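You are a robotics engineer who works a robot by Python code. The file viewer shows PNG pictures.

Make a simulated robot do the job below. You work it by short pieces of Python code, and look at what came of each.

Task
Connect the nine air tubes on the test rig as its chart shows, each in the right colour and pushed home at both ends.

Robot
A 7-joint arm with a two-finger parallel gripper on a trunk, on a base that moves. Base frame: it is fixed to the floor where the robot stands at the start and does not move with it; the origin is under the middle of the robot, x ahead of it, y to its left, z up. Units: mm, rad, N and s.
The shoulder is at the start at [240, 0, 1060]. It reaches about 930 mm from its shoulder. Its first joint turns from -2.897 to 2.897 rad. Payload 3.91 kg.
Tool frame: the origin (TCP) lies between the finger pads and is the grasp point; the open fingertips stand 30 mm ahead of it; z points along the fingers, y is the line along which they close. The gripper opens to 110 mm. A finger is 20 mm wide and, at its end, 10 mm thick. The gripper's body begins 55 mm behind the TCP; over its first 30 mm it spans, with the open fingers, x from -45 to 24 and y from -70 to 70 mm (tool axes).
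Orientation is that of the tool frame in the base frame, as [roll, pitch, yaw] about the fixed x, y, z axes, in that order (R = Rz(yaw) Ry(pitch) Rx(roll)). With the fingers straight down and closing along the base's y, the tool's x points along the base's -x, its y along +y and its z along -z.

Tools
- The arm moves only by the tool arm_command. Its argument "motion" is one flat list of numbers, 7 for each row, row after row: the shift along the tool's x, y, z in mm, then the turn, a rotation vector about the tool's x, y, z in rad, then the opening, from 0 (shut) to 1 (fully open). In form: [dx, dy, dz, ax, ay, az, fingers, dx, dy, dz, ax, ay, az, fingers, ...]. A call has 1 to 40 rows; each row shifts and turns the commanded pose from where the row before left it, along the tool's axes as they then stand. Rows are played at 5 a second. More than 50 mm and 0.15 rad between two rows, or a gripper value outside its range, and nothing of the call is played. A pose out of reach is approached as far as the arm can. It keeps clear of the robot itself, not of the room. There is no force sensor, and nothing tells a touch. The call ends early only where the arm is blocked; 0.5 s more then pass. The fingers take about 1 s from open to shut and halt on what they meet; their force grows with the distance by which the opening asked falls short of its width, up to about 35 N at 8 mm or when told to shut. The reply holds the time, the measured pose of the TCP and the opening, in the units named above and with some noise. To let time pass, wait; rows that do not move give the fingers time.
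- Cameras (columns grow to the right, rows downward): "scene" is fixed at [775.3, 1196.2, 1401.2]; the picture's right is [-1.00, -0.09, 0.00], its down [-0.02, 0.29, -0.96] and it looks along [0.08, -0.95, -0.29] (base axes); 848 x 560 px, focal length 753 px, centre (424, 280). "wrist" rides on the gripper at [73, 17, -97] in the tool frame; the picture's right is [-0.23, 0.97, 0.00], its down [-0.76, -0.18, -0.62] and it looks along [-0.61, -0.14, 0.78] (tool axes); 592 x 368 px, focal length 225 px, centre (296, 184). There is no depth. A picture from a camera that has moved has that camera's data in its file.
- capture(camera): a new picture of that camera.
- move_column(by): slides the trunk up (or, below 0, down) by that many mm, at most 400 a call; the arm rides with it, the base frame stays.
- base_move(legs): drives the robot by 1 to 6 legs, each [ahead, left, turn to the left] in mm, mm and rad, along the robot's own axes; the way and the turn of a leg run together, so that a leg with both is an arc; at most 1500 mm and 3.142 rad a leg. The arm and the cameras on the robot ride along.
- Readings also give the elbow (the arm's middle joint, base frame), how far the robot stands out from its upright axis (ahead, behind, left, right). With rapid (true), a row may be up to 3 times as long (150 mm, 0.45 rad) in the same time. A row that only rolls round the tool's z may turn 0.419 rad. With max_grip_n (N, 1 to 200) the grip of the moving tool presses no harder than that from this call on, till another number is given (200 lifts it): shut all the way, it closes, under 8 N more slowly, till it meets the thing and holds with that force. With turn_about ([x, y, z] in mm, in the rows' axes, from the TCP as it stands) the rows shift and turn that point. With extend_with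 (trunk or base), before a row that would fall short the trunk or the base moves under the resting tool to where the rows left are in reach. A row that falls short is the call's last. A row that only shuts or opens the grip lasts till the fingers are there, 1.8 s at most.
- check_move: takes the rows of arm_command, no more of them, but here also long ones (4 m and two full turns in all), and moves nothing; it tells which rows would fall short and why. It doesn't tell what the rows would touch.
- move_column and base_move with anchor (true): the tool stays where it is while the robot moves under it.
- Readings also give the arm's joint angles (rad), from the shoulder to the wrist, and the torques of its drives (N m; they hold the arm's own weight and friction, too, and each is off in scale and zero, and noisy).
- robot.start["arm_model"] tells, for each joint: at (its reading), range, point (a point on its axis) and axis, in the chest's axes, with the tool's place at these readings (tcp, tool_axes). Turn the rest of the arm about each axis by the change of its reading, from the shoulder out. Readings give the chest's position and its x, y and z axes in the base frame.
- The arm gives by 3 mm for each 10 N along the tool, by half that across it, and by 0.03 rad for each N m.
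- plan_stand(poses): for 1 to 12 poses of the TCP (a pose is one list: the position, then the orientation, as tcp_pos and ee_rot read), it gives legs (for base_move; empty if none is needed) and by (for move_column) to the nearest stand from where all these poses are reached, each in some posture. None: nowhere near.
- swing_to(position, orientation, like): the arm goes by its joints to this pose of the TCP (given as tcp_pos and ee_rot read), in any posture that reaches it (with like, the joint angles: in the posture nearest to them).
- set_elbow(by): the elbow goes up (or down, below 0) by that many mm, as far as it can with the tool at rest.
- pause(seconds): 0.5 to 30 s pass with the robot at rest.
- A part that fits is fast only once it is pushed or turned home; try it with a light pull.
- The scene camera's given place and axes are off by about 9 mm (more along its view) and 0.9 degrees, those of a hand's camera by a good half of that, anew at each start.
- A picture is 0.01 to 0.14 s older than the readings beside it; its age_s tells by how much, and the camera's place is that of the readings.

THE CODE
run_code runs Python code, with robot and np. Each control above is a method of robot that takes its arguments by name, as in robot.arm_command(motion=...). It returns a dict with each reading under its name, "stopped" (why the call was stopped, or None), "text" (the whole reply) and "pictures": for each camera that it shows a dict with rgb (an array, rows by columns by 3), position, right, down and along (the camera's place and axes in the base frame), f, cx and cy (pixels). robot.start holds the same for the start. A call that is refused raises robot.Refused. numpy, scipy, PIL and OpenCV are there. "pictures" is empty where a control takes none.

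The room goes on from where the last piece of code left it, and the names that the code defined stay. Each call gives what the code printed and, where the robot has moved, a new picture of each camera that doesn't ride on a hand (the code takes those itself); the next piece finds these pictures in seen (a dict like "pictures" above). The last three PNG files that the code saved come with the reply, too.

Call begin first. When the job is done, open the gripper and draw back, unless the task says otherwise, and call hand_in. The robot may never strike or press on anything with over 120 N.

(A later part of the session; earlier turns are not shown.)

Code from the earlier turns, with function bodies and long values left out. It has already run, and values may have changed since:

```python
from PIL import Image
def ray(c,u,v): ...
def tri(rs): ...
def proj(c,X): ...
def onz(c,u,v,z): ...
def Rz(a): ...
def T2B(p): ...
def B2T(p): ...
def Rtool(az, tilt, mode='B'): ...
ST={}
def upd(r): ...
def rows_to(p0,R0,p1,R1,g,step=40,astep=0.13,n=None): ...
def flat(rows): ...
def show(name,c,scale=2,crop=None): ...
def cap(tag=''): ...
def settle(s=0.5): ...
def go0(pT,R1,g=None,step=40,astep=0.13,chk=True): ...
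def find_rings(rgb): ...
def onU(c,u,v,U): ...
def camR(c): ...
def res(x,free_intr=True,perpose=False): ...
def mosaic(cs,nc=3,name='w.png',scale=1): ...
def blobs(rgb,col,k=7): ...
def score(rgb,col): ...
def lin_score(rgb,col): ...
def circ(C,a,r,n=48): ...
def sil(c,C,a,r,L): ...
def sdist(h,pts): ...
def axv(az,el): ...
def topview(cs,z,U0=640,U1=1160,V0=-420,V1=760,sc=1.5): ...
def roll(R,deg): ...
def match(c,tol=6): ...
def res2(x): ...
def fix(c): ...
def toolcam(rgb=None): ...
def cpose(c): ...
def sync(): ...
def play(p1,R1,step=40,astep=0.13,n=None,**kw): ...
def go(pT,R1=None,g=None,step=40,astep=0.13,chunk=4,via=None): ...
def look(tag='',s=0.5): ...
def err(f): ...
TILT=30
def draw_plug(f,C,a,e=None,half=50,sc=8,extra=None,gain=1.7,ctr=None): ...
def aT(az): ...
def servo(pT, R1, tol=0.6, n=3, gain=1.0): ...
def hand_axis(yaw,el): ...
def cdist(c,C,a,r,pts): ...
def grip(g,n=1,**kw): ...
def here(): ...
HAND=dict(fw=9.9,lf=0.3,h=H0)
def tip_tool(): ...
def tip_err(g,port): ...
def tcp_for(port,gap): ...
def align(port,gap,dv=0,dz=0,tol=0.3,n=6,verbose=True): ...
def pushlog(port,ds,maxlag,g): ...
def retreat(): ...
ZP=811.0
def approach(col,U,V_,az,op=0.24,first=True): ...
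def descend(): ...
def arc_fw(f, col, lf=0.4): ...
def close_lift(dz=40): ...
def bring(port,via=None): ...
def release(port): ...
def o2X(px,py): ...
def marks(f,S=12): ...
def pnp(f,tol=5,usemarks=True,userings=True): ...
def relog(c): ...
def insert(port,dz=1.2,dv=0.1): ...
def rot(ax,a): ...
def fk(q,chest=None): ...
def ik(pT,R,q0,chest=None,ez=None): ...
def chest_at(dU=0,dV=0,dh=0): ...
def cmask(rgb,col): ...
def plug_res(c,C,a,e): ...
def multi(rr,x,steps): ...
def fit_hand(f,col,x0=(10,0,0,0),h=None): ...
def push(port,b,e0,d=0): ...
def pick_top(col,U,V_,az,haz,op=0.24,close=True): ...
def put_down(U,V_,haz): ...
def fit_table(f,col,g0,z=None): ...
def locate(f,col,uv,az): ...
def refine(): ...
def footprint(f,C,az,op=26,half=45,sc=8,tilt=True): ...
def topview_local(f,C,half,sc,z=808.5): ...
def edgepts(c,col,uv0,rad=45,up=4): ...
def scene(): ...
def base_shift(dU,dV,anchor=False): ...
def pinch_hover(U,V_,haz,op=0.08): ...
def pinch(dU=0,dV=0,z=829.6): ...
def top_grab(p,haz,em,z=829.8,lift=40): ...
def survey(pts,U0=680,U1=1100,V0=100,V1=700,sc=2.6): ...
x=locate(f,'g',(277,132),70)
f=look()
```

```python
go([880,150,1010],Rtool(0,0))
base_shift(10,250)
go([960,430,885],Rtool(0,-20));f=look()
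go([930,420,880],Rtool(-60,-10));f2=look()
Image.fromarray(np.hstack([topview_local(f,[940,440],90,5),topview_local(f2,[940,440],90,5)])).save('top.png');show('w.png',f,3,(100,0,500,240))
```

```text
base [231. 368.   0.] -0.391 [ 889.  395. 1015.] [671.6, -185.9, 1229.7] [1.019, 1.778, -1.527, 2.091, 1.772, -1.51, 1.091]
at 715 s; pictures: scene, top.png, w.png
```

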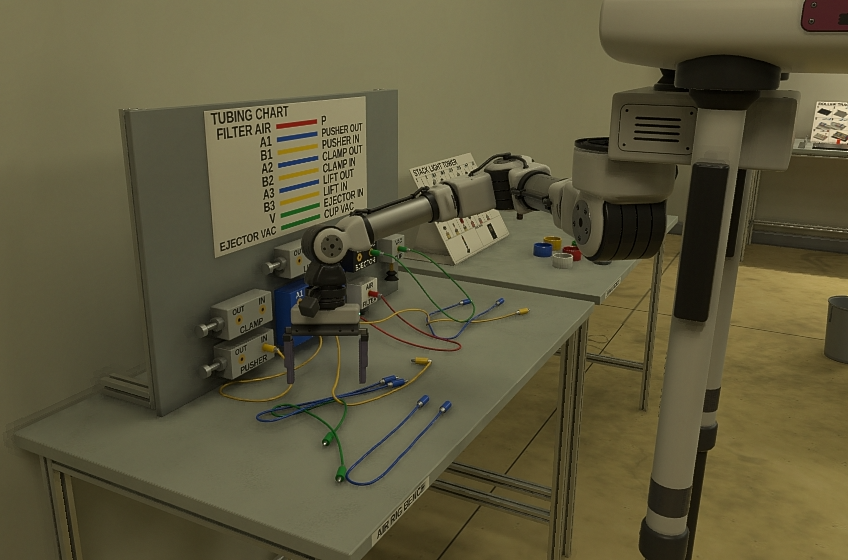

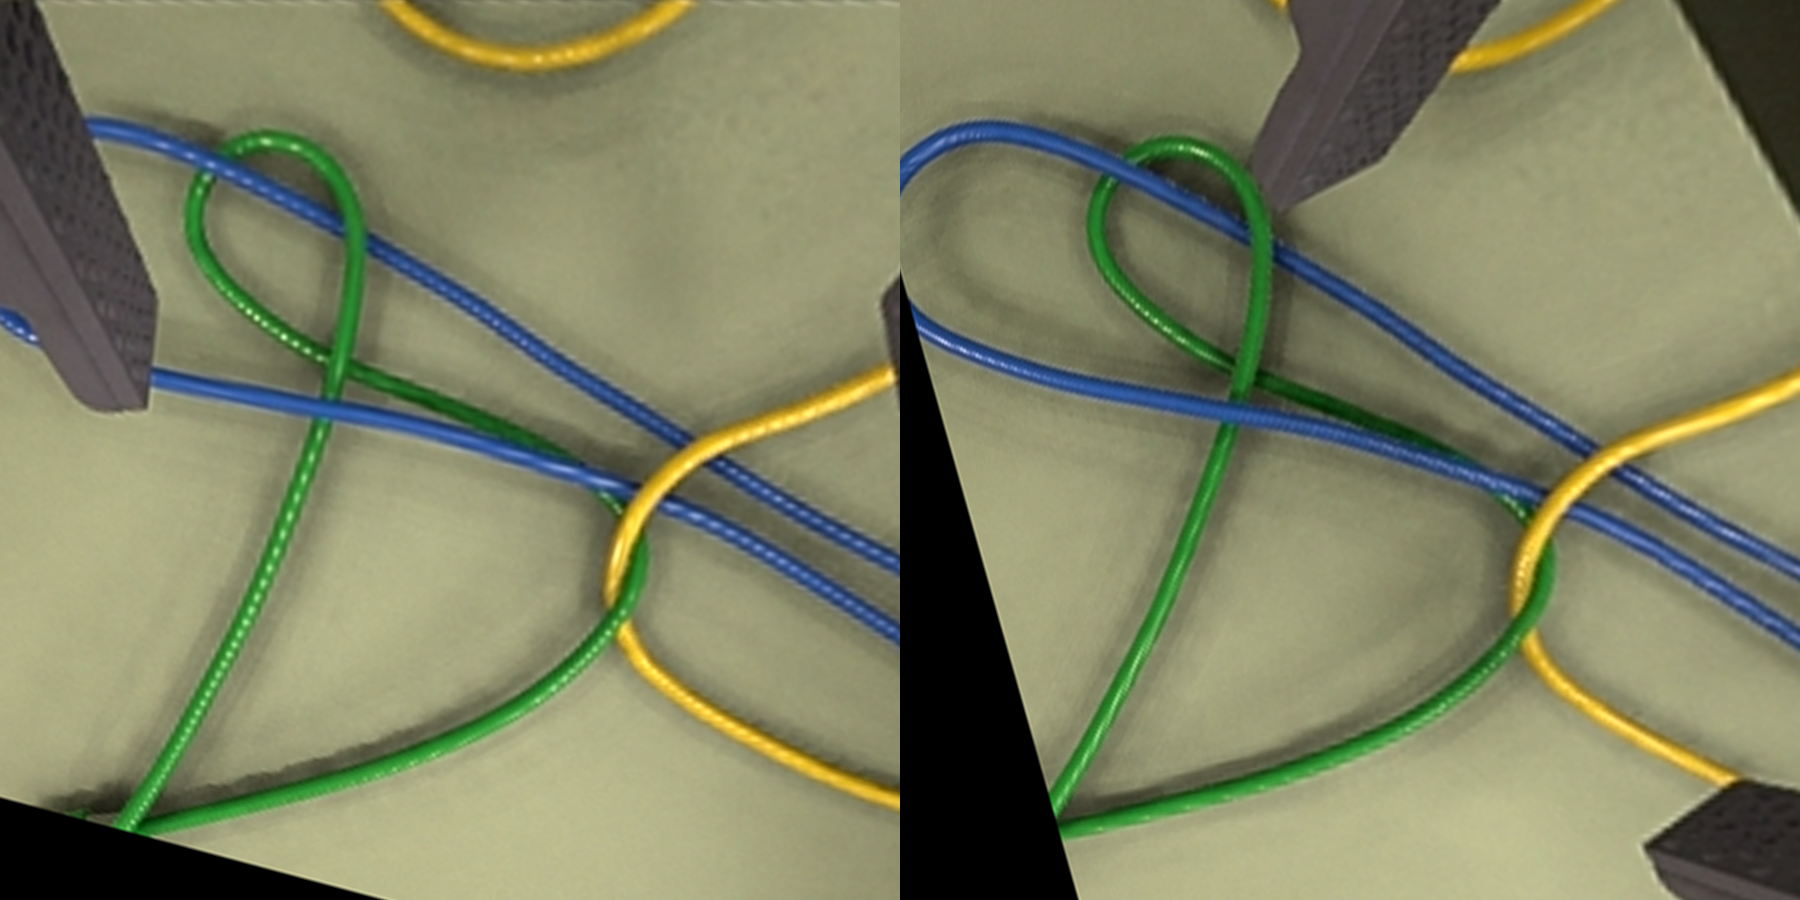

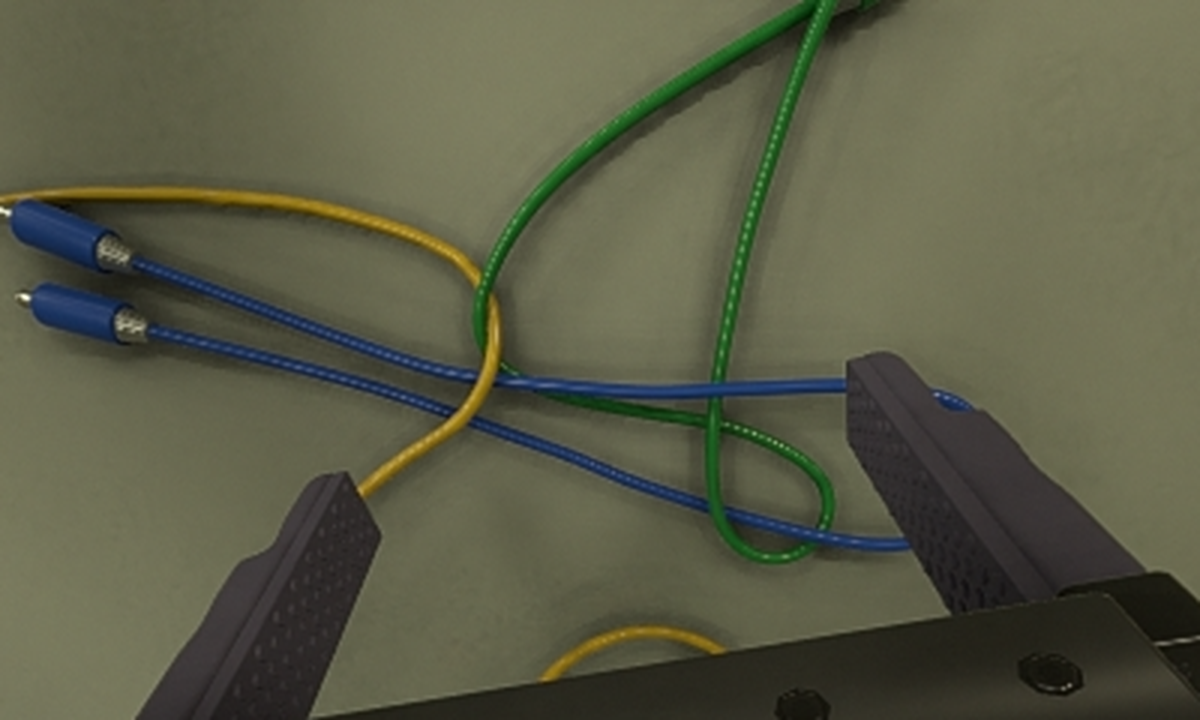

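```python
f=pinch_hover(876,457,-71,op=0.1)
```

```text
[0.813, 1.581, -1.908, 2.07, 1.41, -1.272, 2.538] [740.9, -169.8, 1160.2]
at 719 s; pictures: scene, z.png
```

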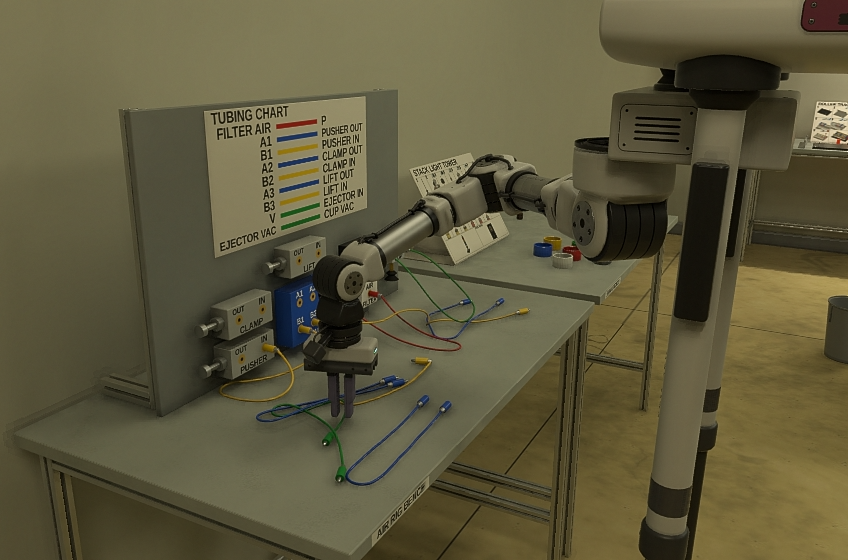

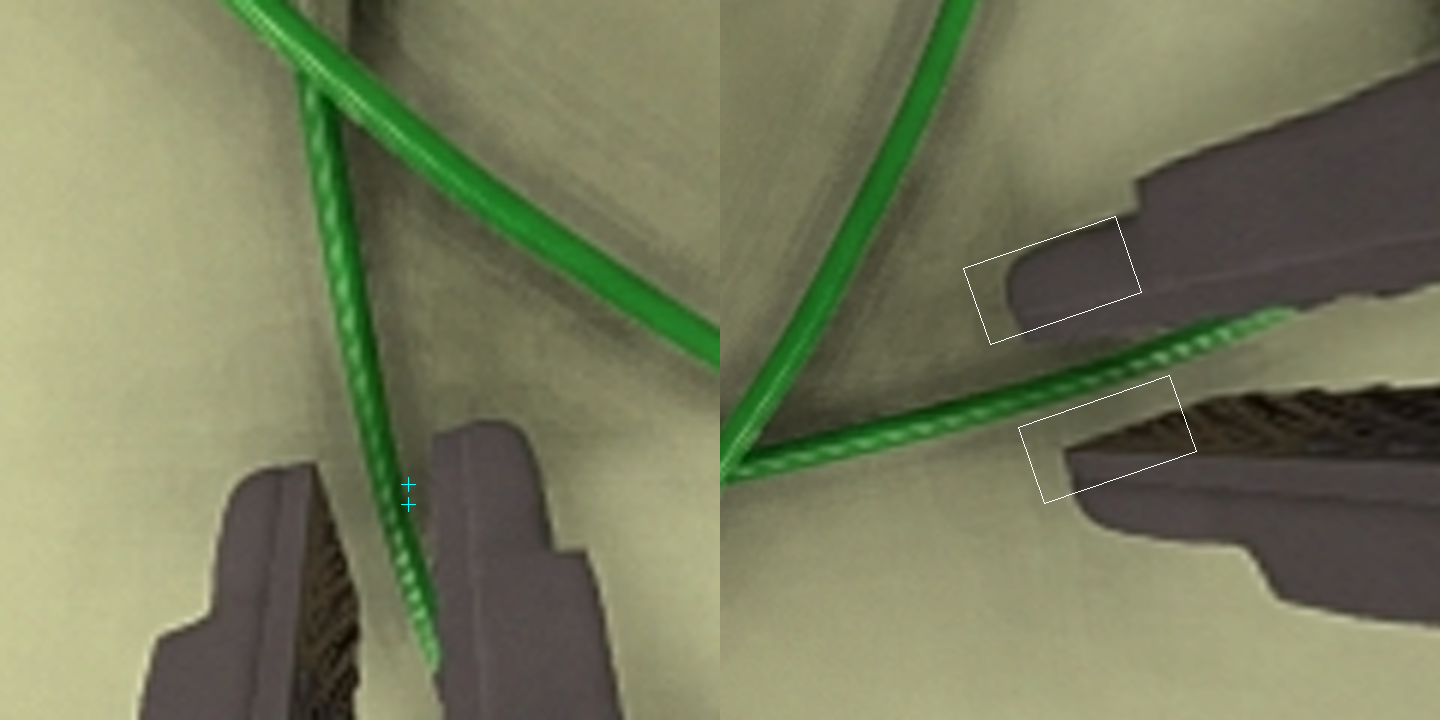

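```python
f=pinch(-1,0,z=830.3);sn=[]
go(here()+[0,-22,5],step=6);f1=look();print(ST['r']['opening']);sn.append(scene()['rgb'][340:510,240:460])
go(here()+[-5,-30,10],step=6);f2=look();sn.append(scene()['rgb'][340:510,240:460])
mosaic(sn,2,scale=3.8,name='s.png');mosaic([f1,f2],2,scale=1.4)
```

```text
pinch 3.4
3.4
at 728 s; pictures: scene, s.png, w.png
```

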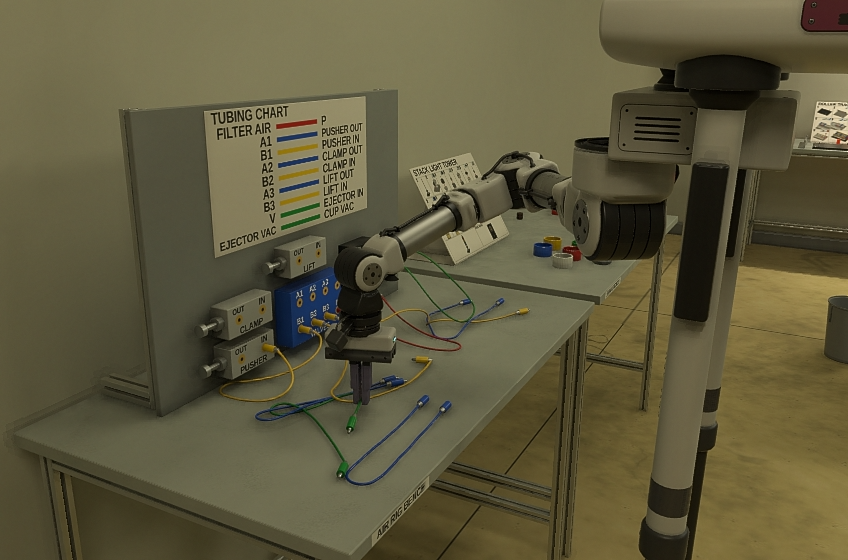

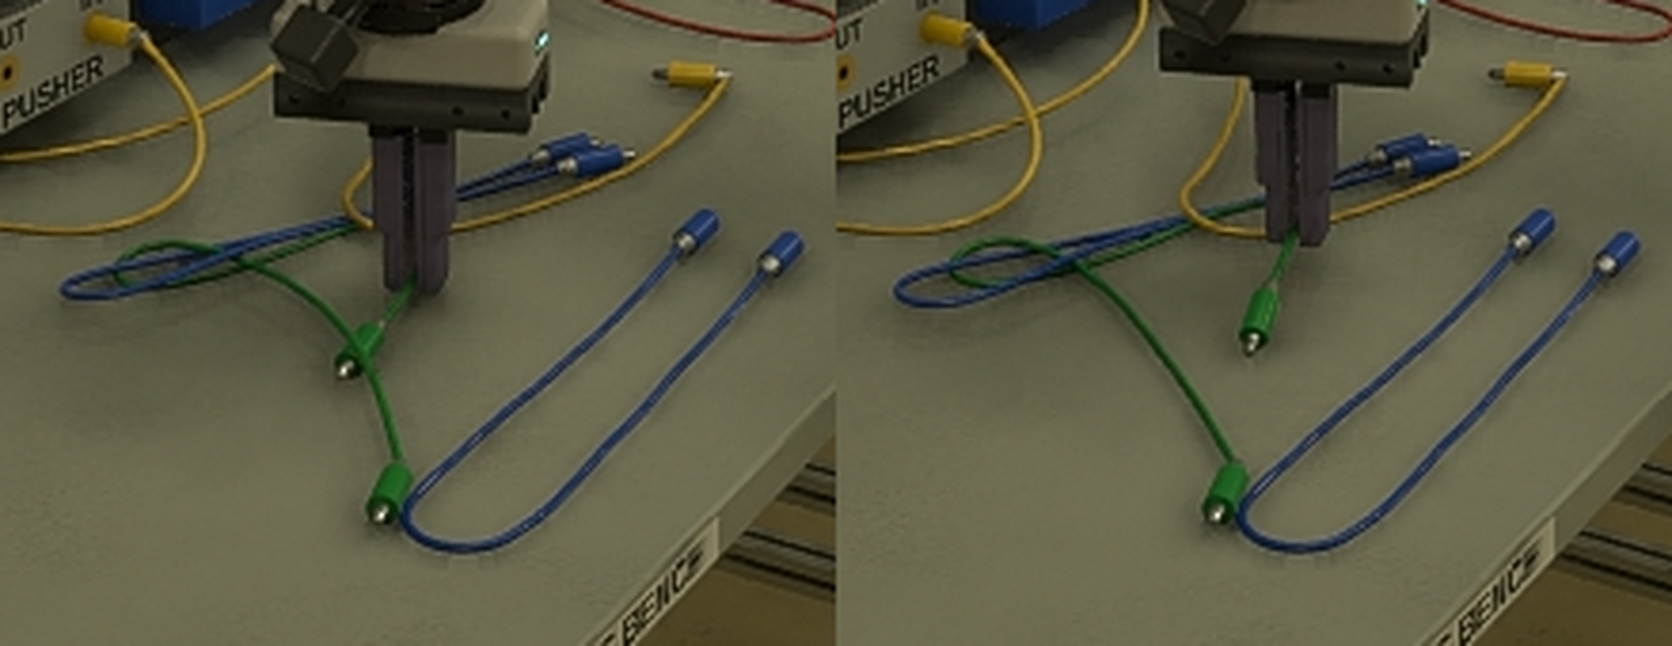

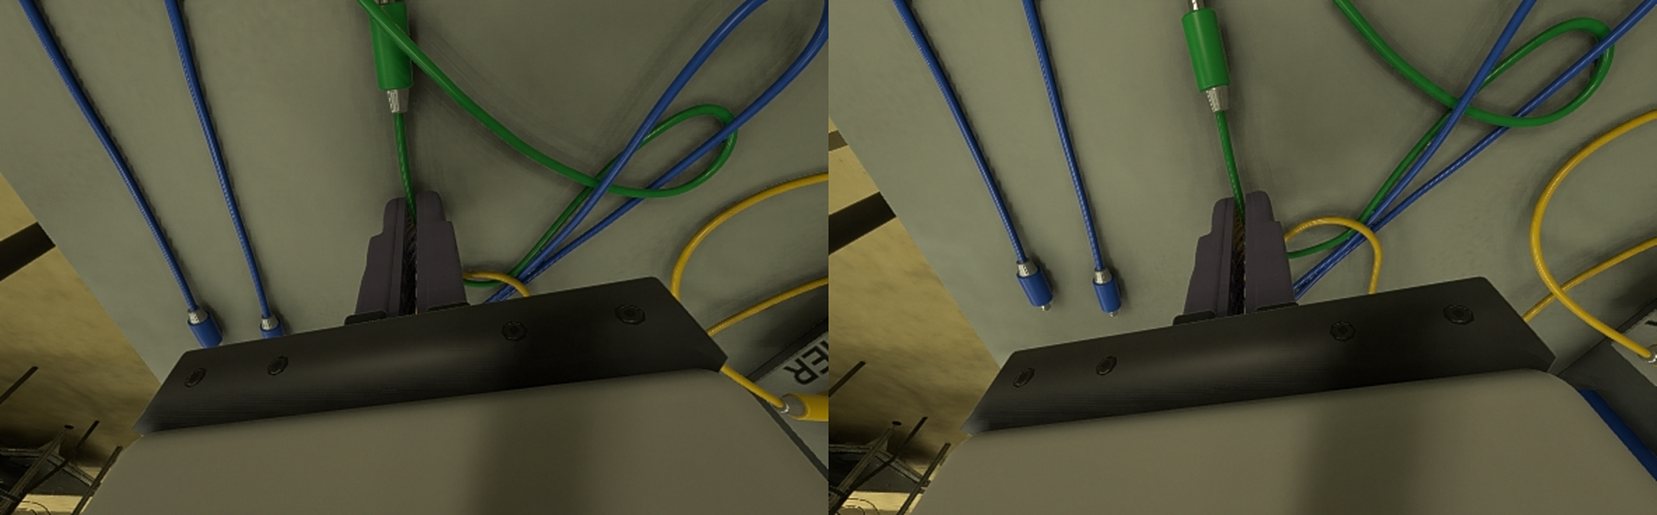

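```python
sn=[]
go([875,385,885],Rtool(-55,0),step=10,astep=0.1)
go([890,350,890],Rtool(20,0),step=10,astep=0.1);settle();sn.append(scene()['rgb'][320:490,260:480])
go([918,330,885],Rtool(100,0),step=10,astep=0.1);settle();sn.append(scene()['rgb'][320:490,260:480]);f1=look()
mosaic(sn,2,scale=3.8,name='s.png');show('w.png',f1);print(ST['r']['opening'])
```

```text
3.4
at 742 s; pictures: scene, s.png, w.png
```

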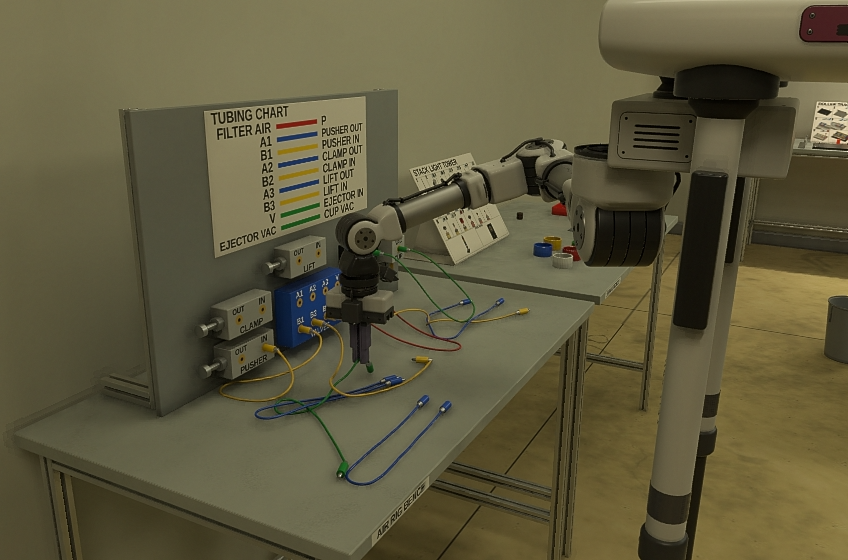

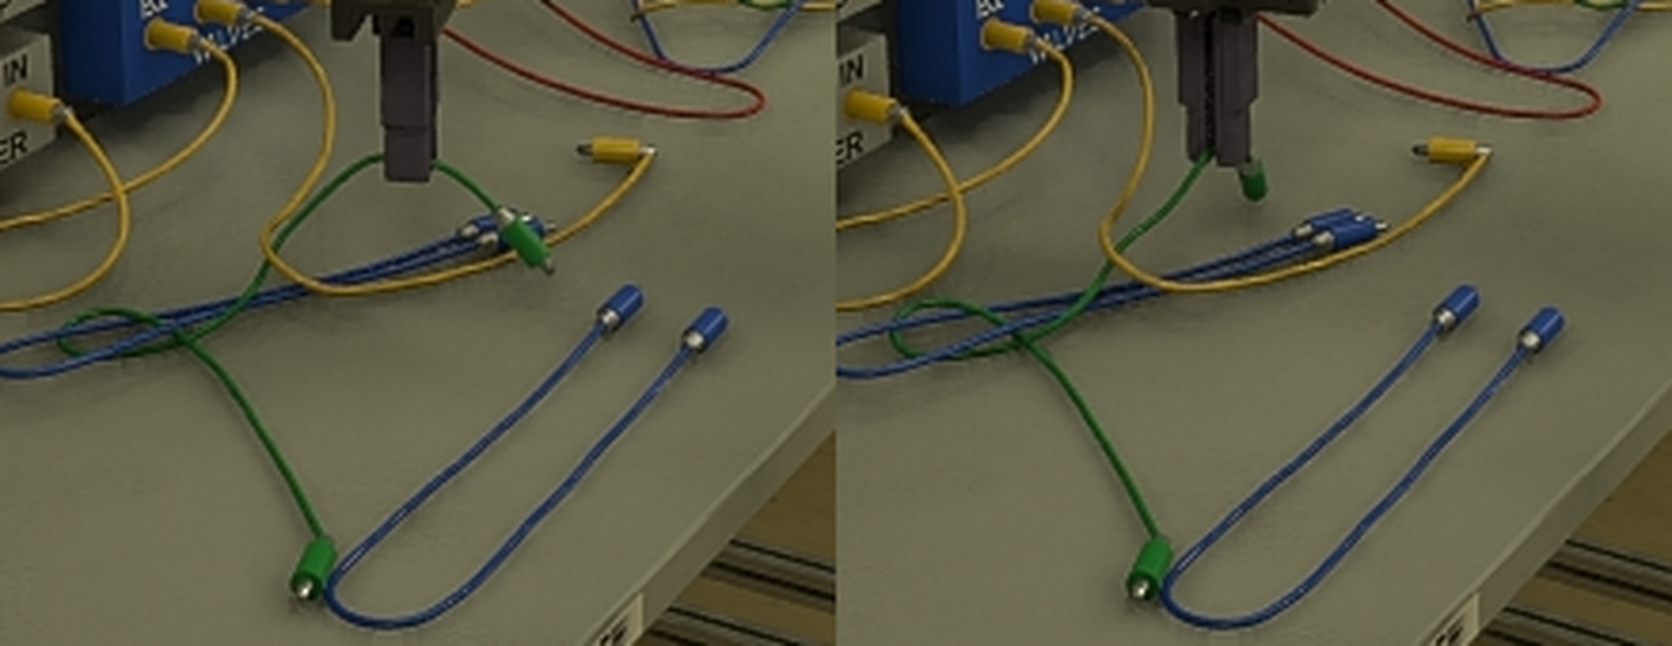

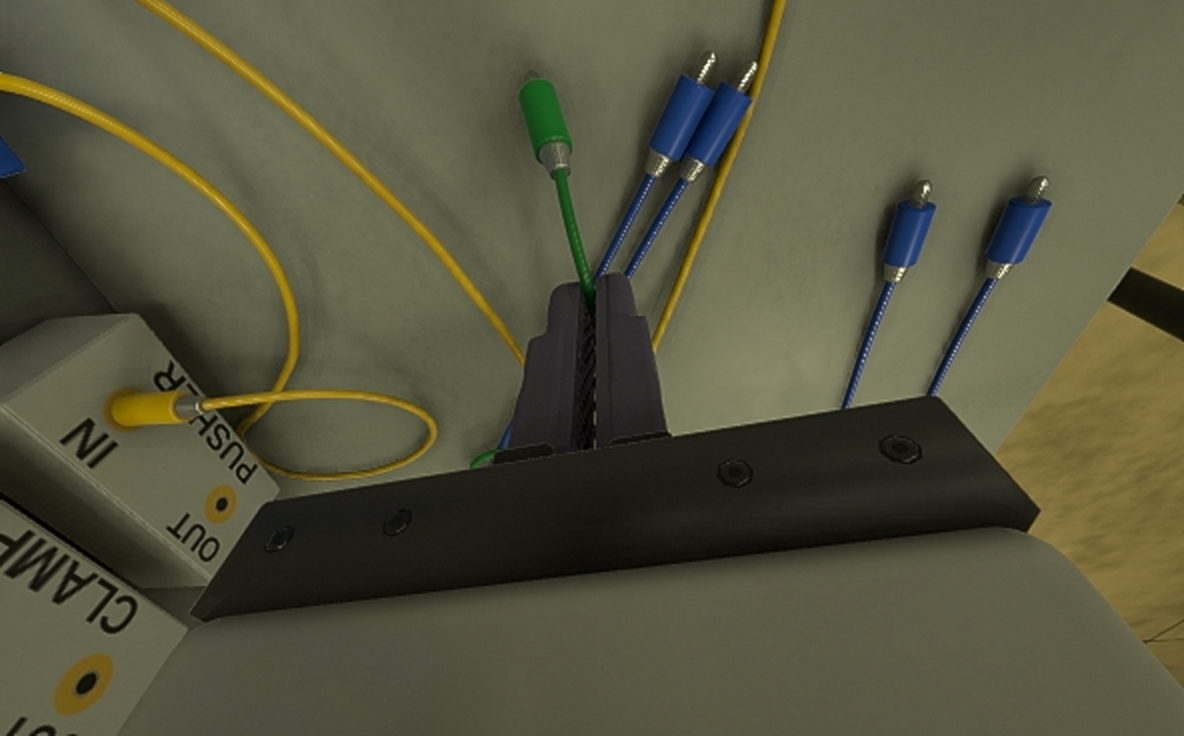

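```python
go([932,322,860],step=10);go([932,328,832],step=7);settle();grip(0.10,2);go(here()+[0,0,45],step=12)
go([880,200,920],Rtool(20,0),g=0.2)
go([875,182,868],Rtool(15,0));f=look();em=err(f)[0];x,e,q=fit_table(f,'y',[872,181,15]);print(x,q,em)
Image.fromarray(np.hstack([draw_plug(f,T2B([x[0],x[1],ZP]),axv(x[2],0),e,half=45),footprint(f,x[:2]+5*aT(x[2])[:2],x[2],op=22,tilt=False)])).save('z.png')
```

```text
[874.08631033 175.27603242  18.92759341   0.        ] 0.5517241379310345 [-2.56  1.35 -1.62]
at 752 s; pictures: scene, z.png
```

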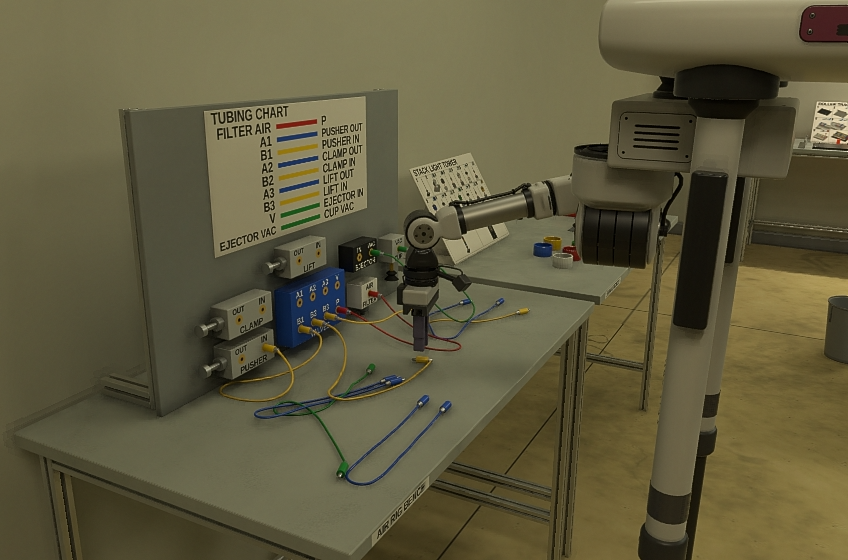

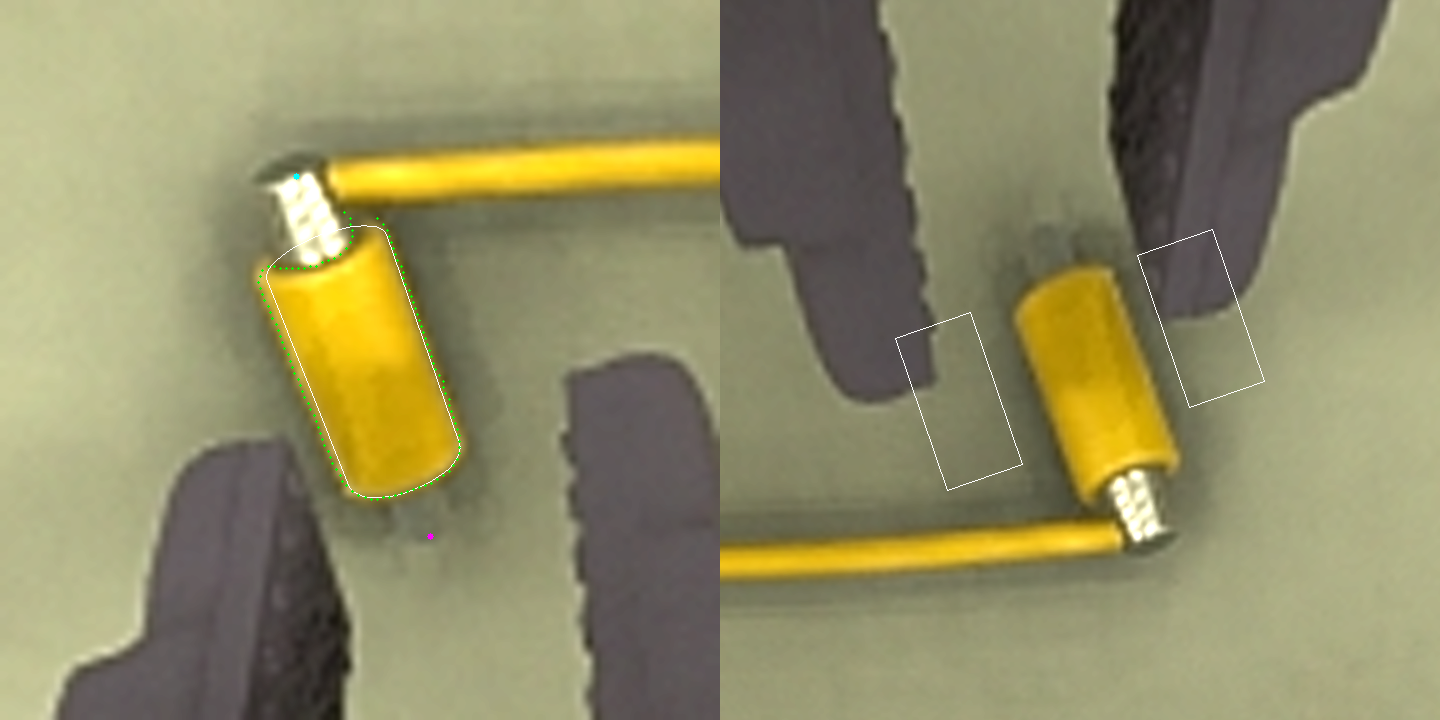

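```python
top_grab(x[:2]+5*aT(x[2])[:2],x[2],em);sn=[]
go([860,190,1000],Rtool(-20,0),step=16,astep=0.1)
go([800,150,1110],Rtool(-60,0),step=16,astep=0.1);settle();sn.append(scene()['rgb'][200:500,230:560])
go([760,60,1000],Rtool(-80,0),step=16,astep=0.1);settle();sn.append(scene()['rgb'][200:500,230:560])
mosaic(sn,2,scale=2.6,name='s.png');print(ST['r']['joint angles'],ST['r']['elbow'])
```

```text
opening 11.8
[1.89, 1.702, -1.529, 2.077, 1.709, -1.541, 1.599] [374.4, -138.9, 1207.9]
at 770 s; pictures: scene, z.png, s.png
```

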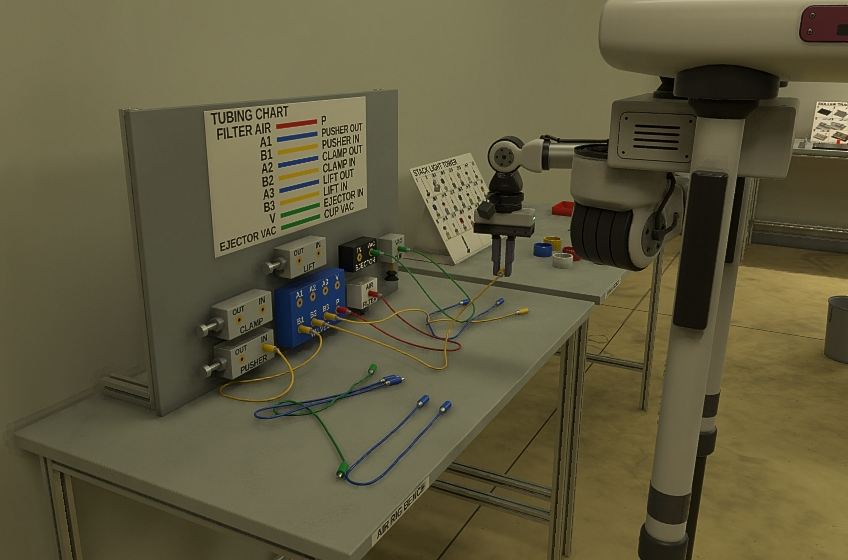

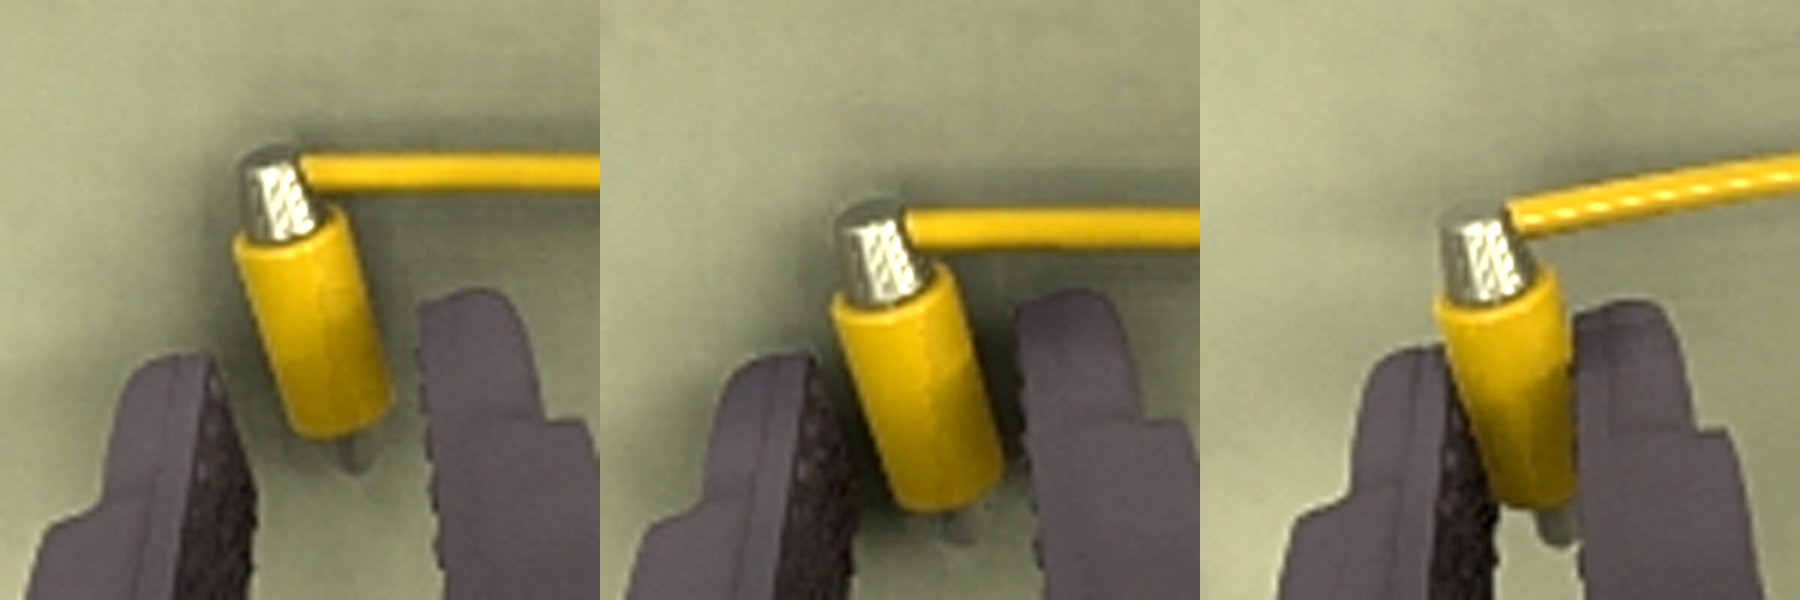

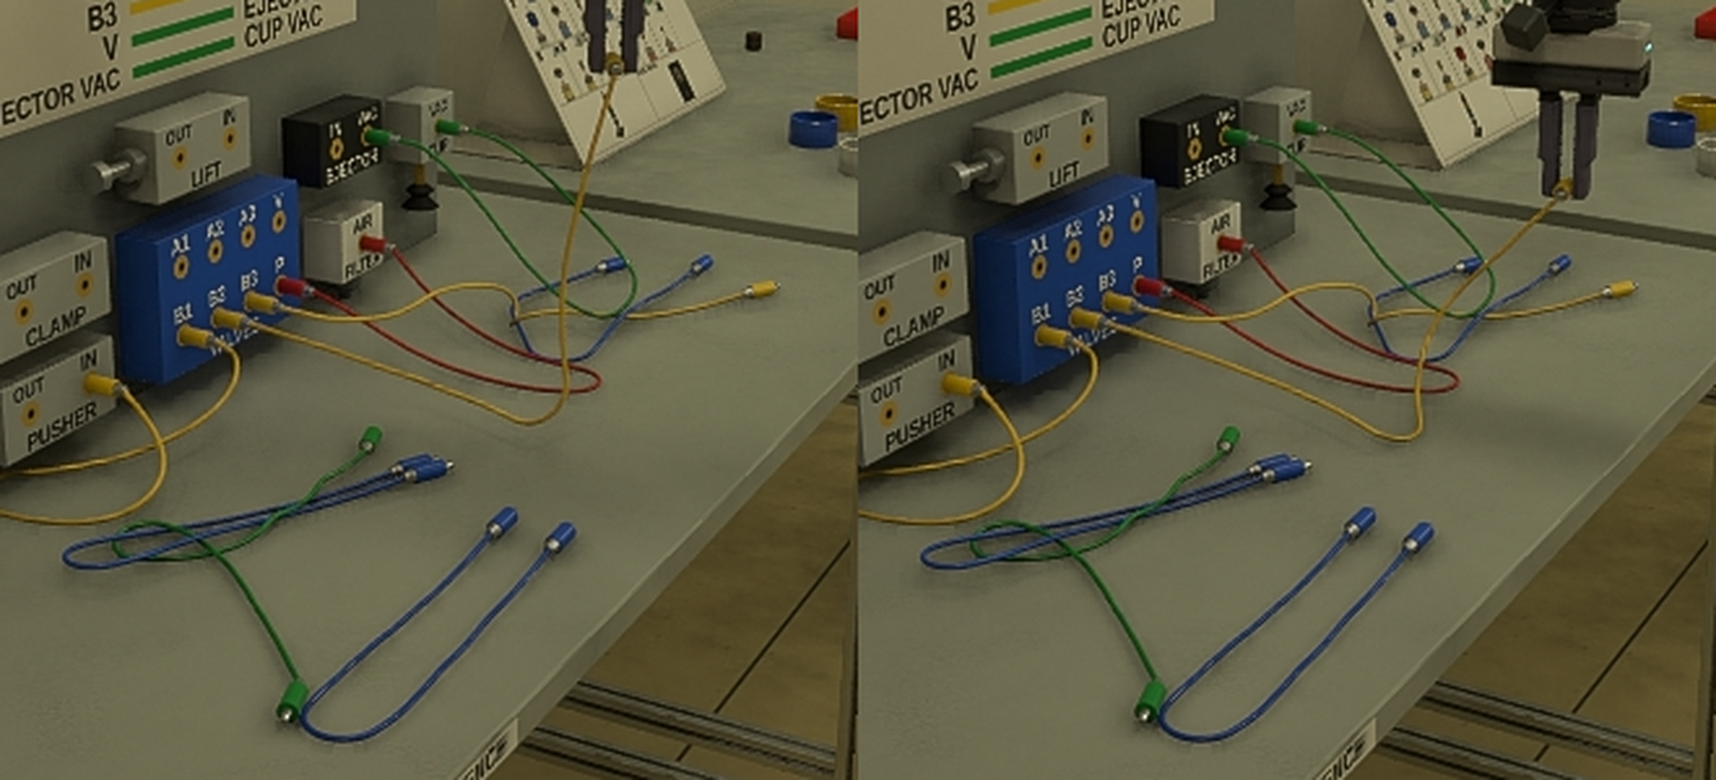

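```python
go([765,-20,900],Rtool(-85,0),step=14);put_down(765,-35,-85)
go([830,250,960],Rtool(-30,-5))
fs=survey([[930,330,950],[930,480,950],[820,540,950]],V0=200,V1=700,U0=700,U1=1060,sc=3.2)
```

```text
at 788 s; pictures: scene, top.png
```

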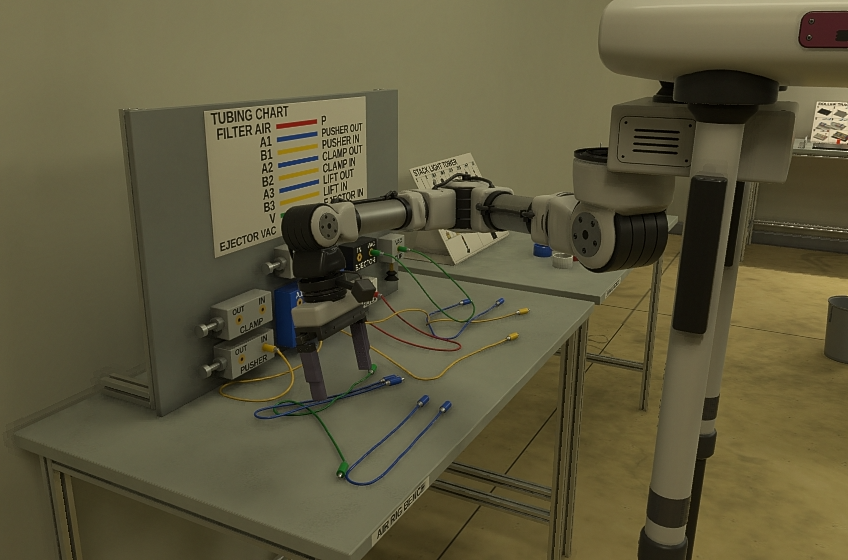

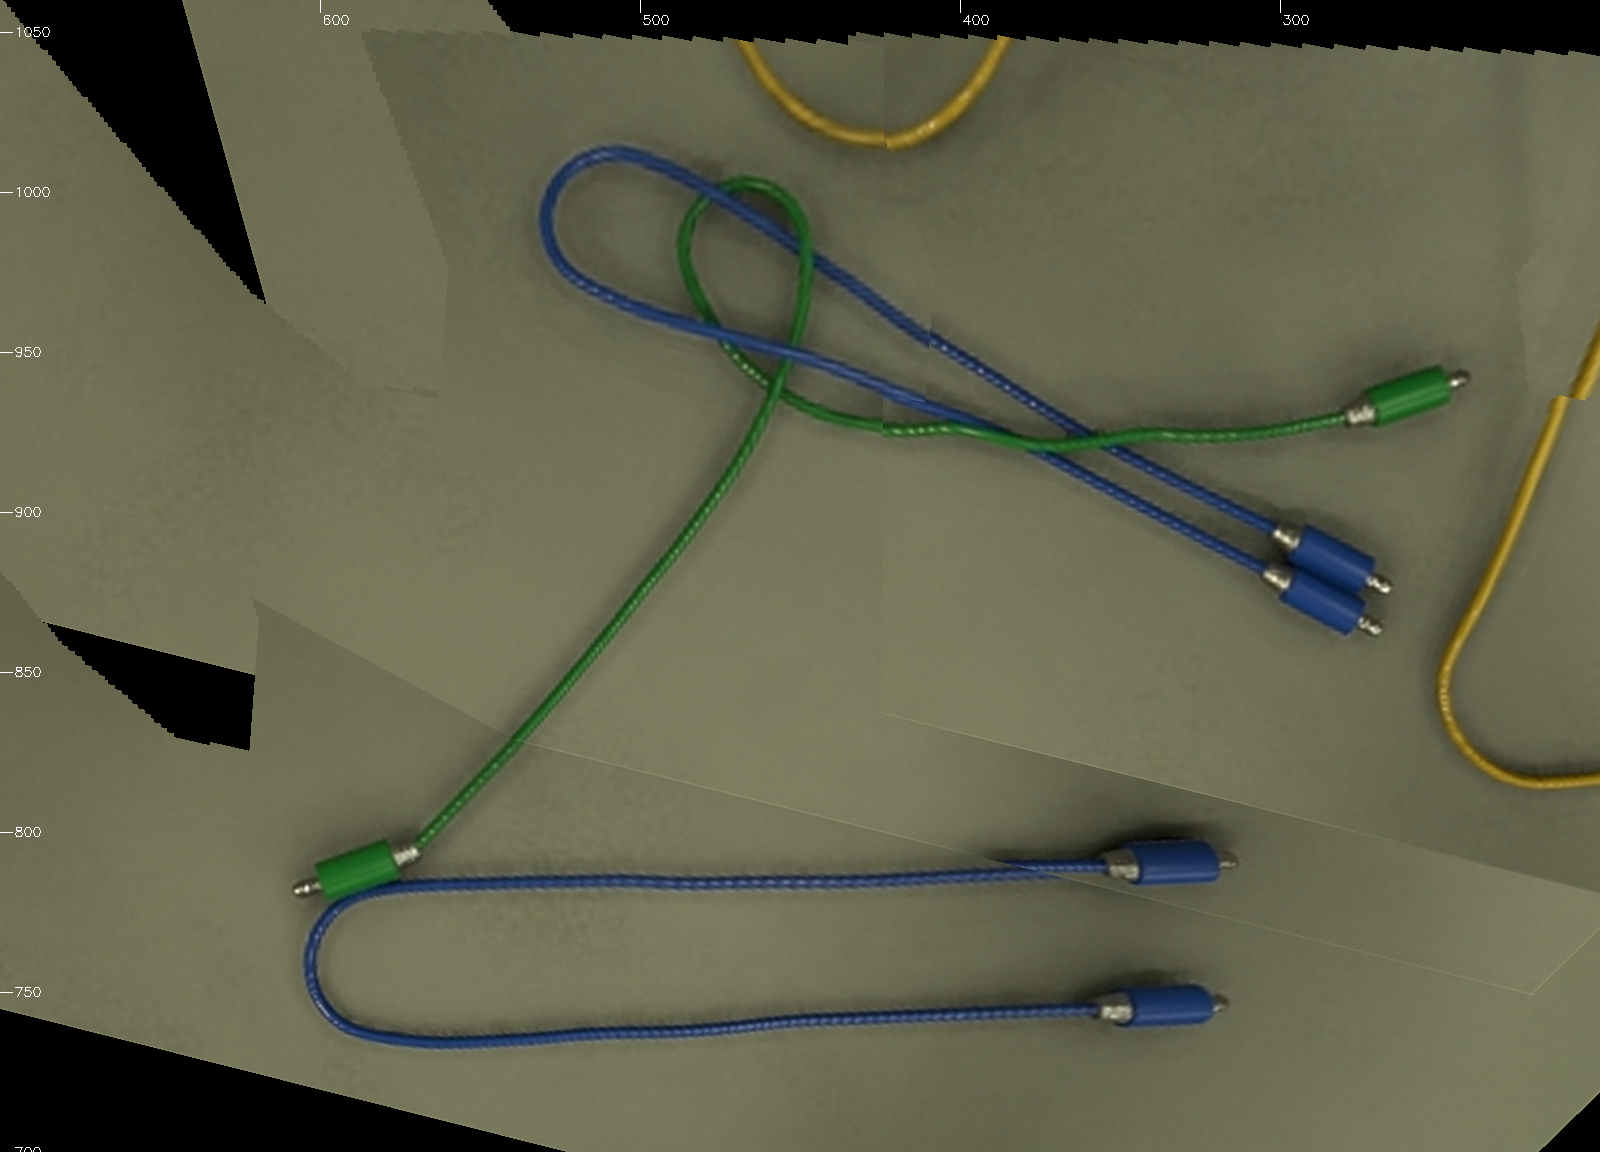

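```python
go([920,300,930],Rtool(-50,0),g=0.24)
pick_top('g',936,260,-70,-70)
go([880,280,880],Rtool(-95,0),step=14,astep=0.1);print(ST['r']['joint angles'])
put_down(832,318,-105)
go([900,400,930],Rtool(-60,-8),g=0.1);f=look();show('w.png',f);Image.fromarray(topview_local(f,[910,380],110,4)).save('top.png')
```

```text
hover [936.1 261.8 -71.5   0. ] 0.85 [1.201, 1.443, -1.663, 1.874, 1.424, -1.52, 1.927] [610.2, -202.9, 1105.3]
 low [937.  260.3 -71.9   0. ] 0.84
 opening 11.3
[1.29, 1.422, -1.676, 2.08, 1.391, -1.557, 2.48]
at 809 s; pictures: scene, w.png, top.png
```

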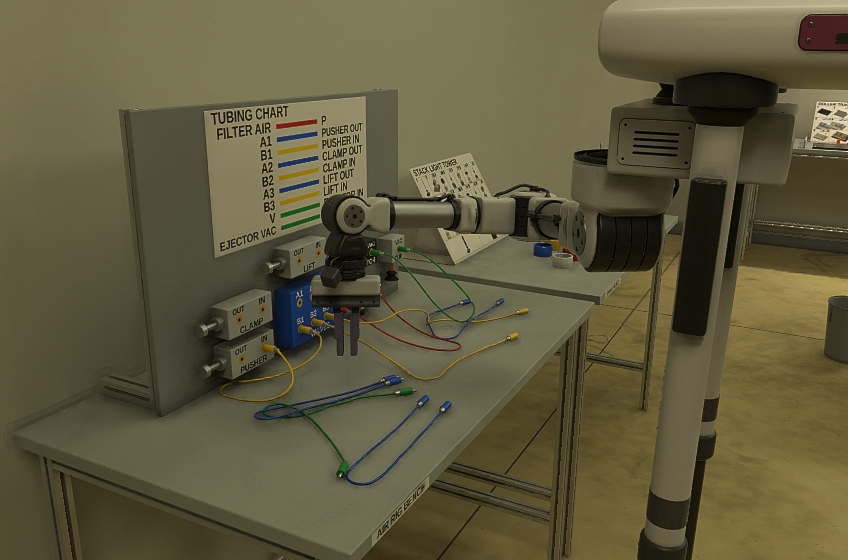

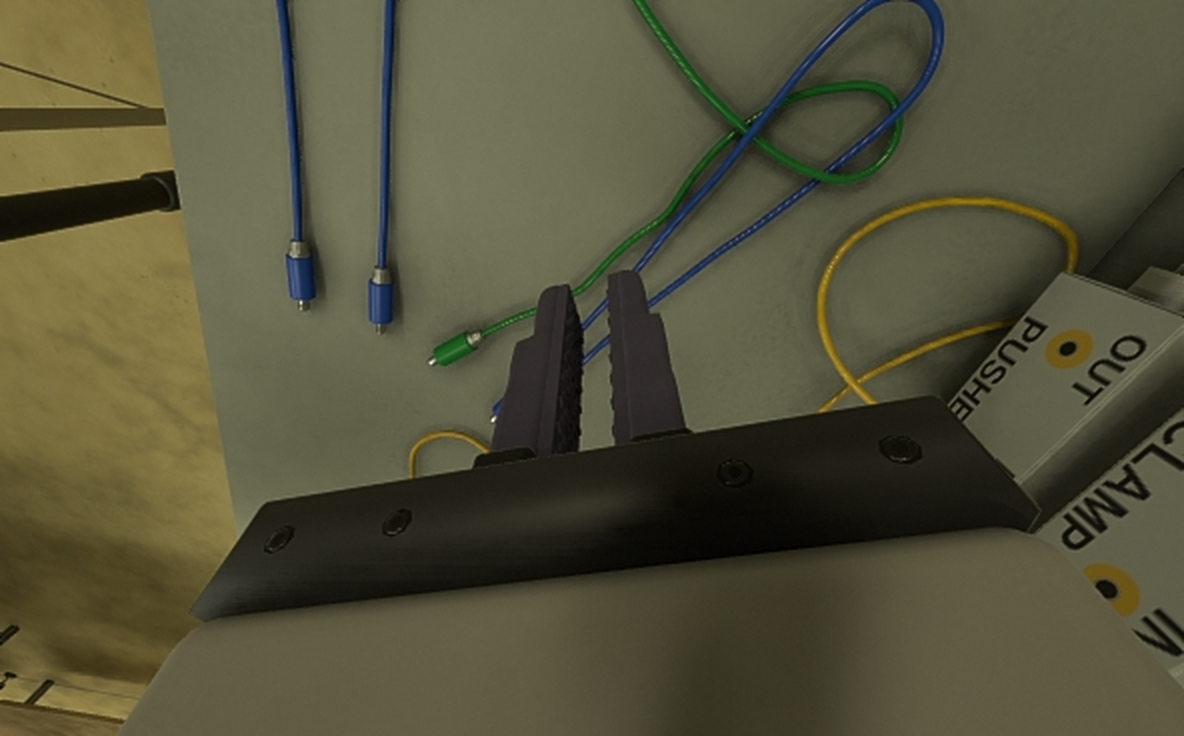

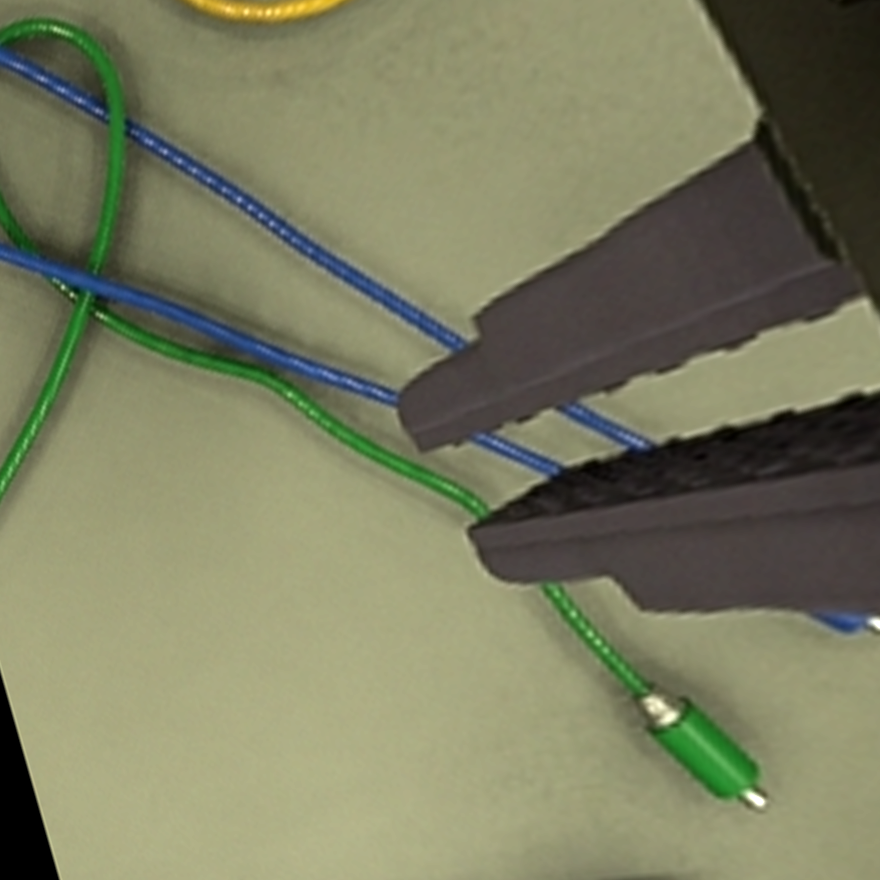

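```python
go([945,400,910],Rtool(0,0),g=0.08);f=pinch_hover(950,401,58.4,op=0.08)
```

```text
[0.895, 1.417, -1.73, 1.848, 1.381, -1.464, -0.028] [713.3, -177.4, 1092.2]
at 817 s; pictures: scene, z.png
```

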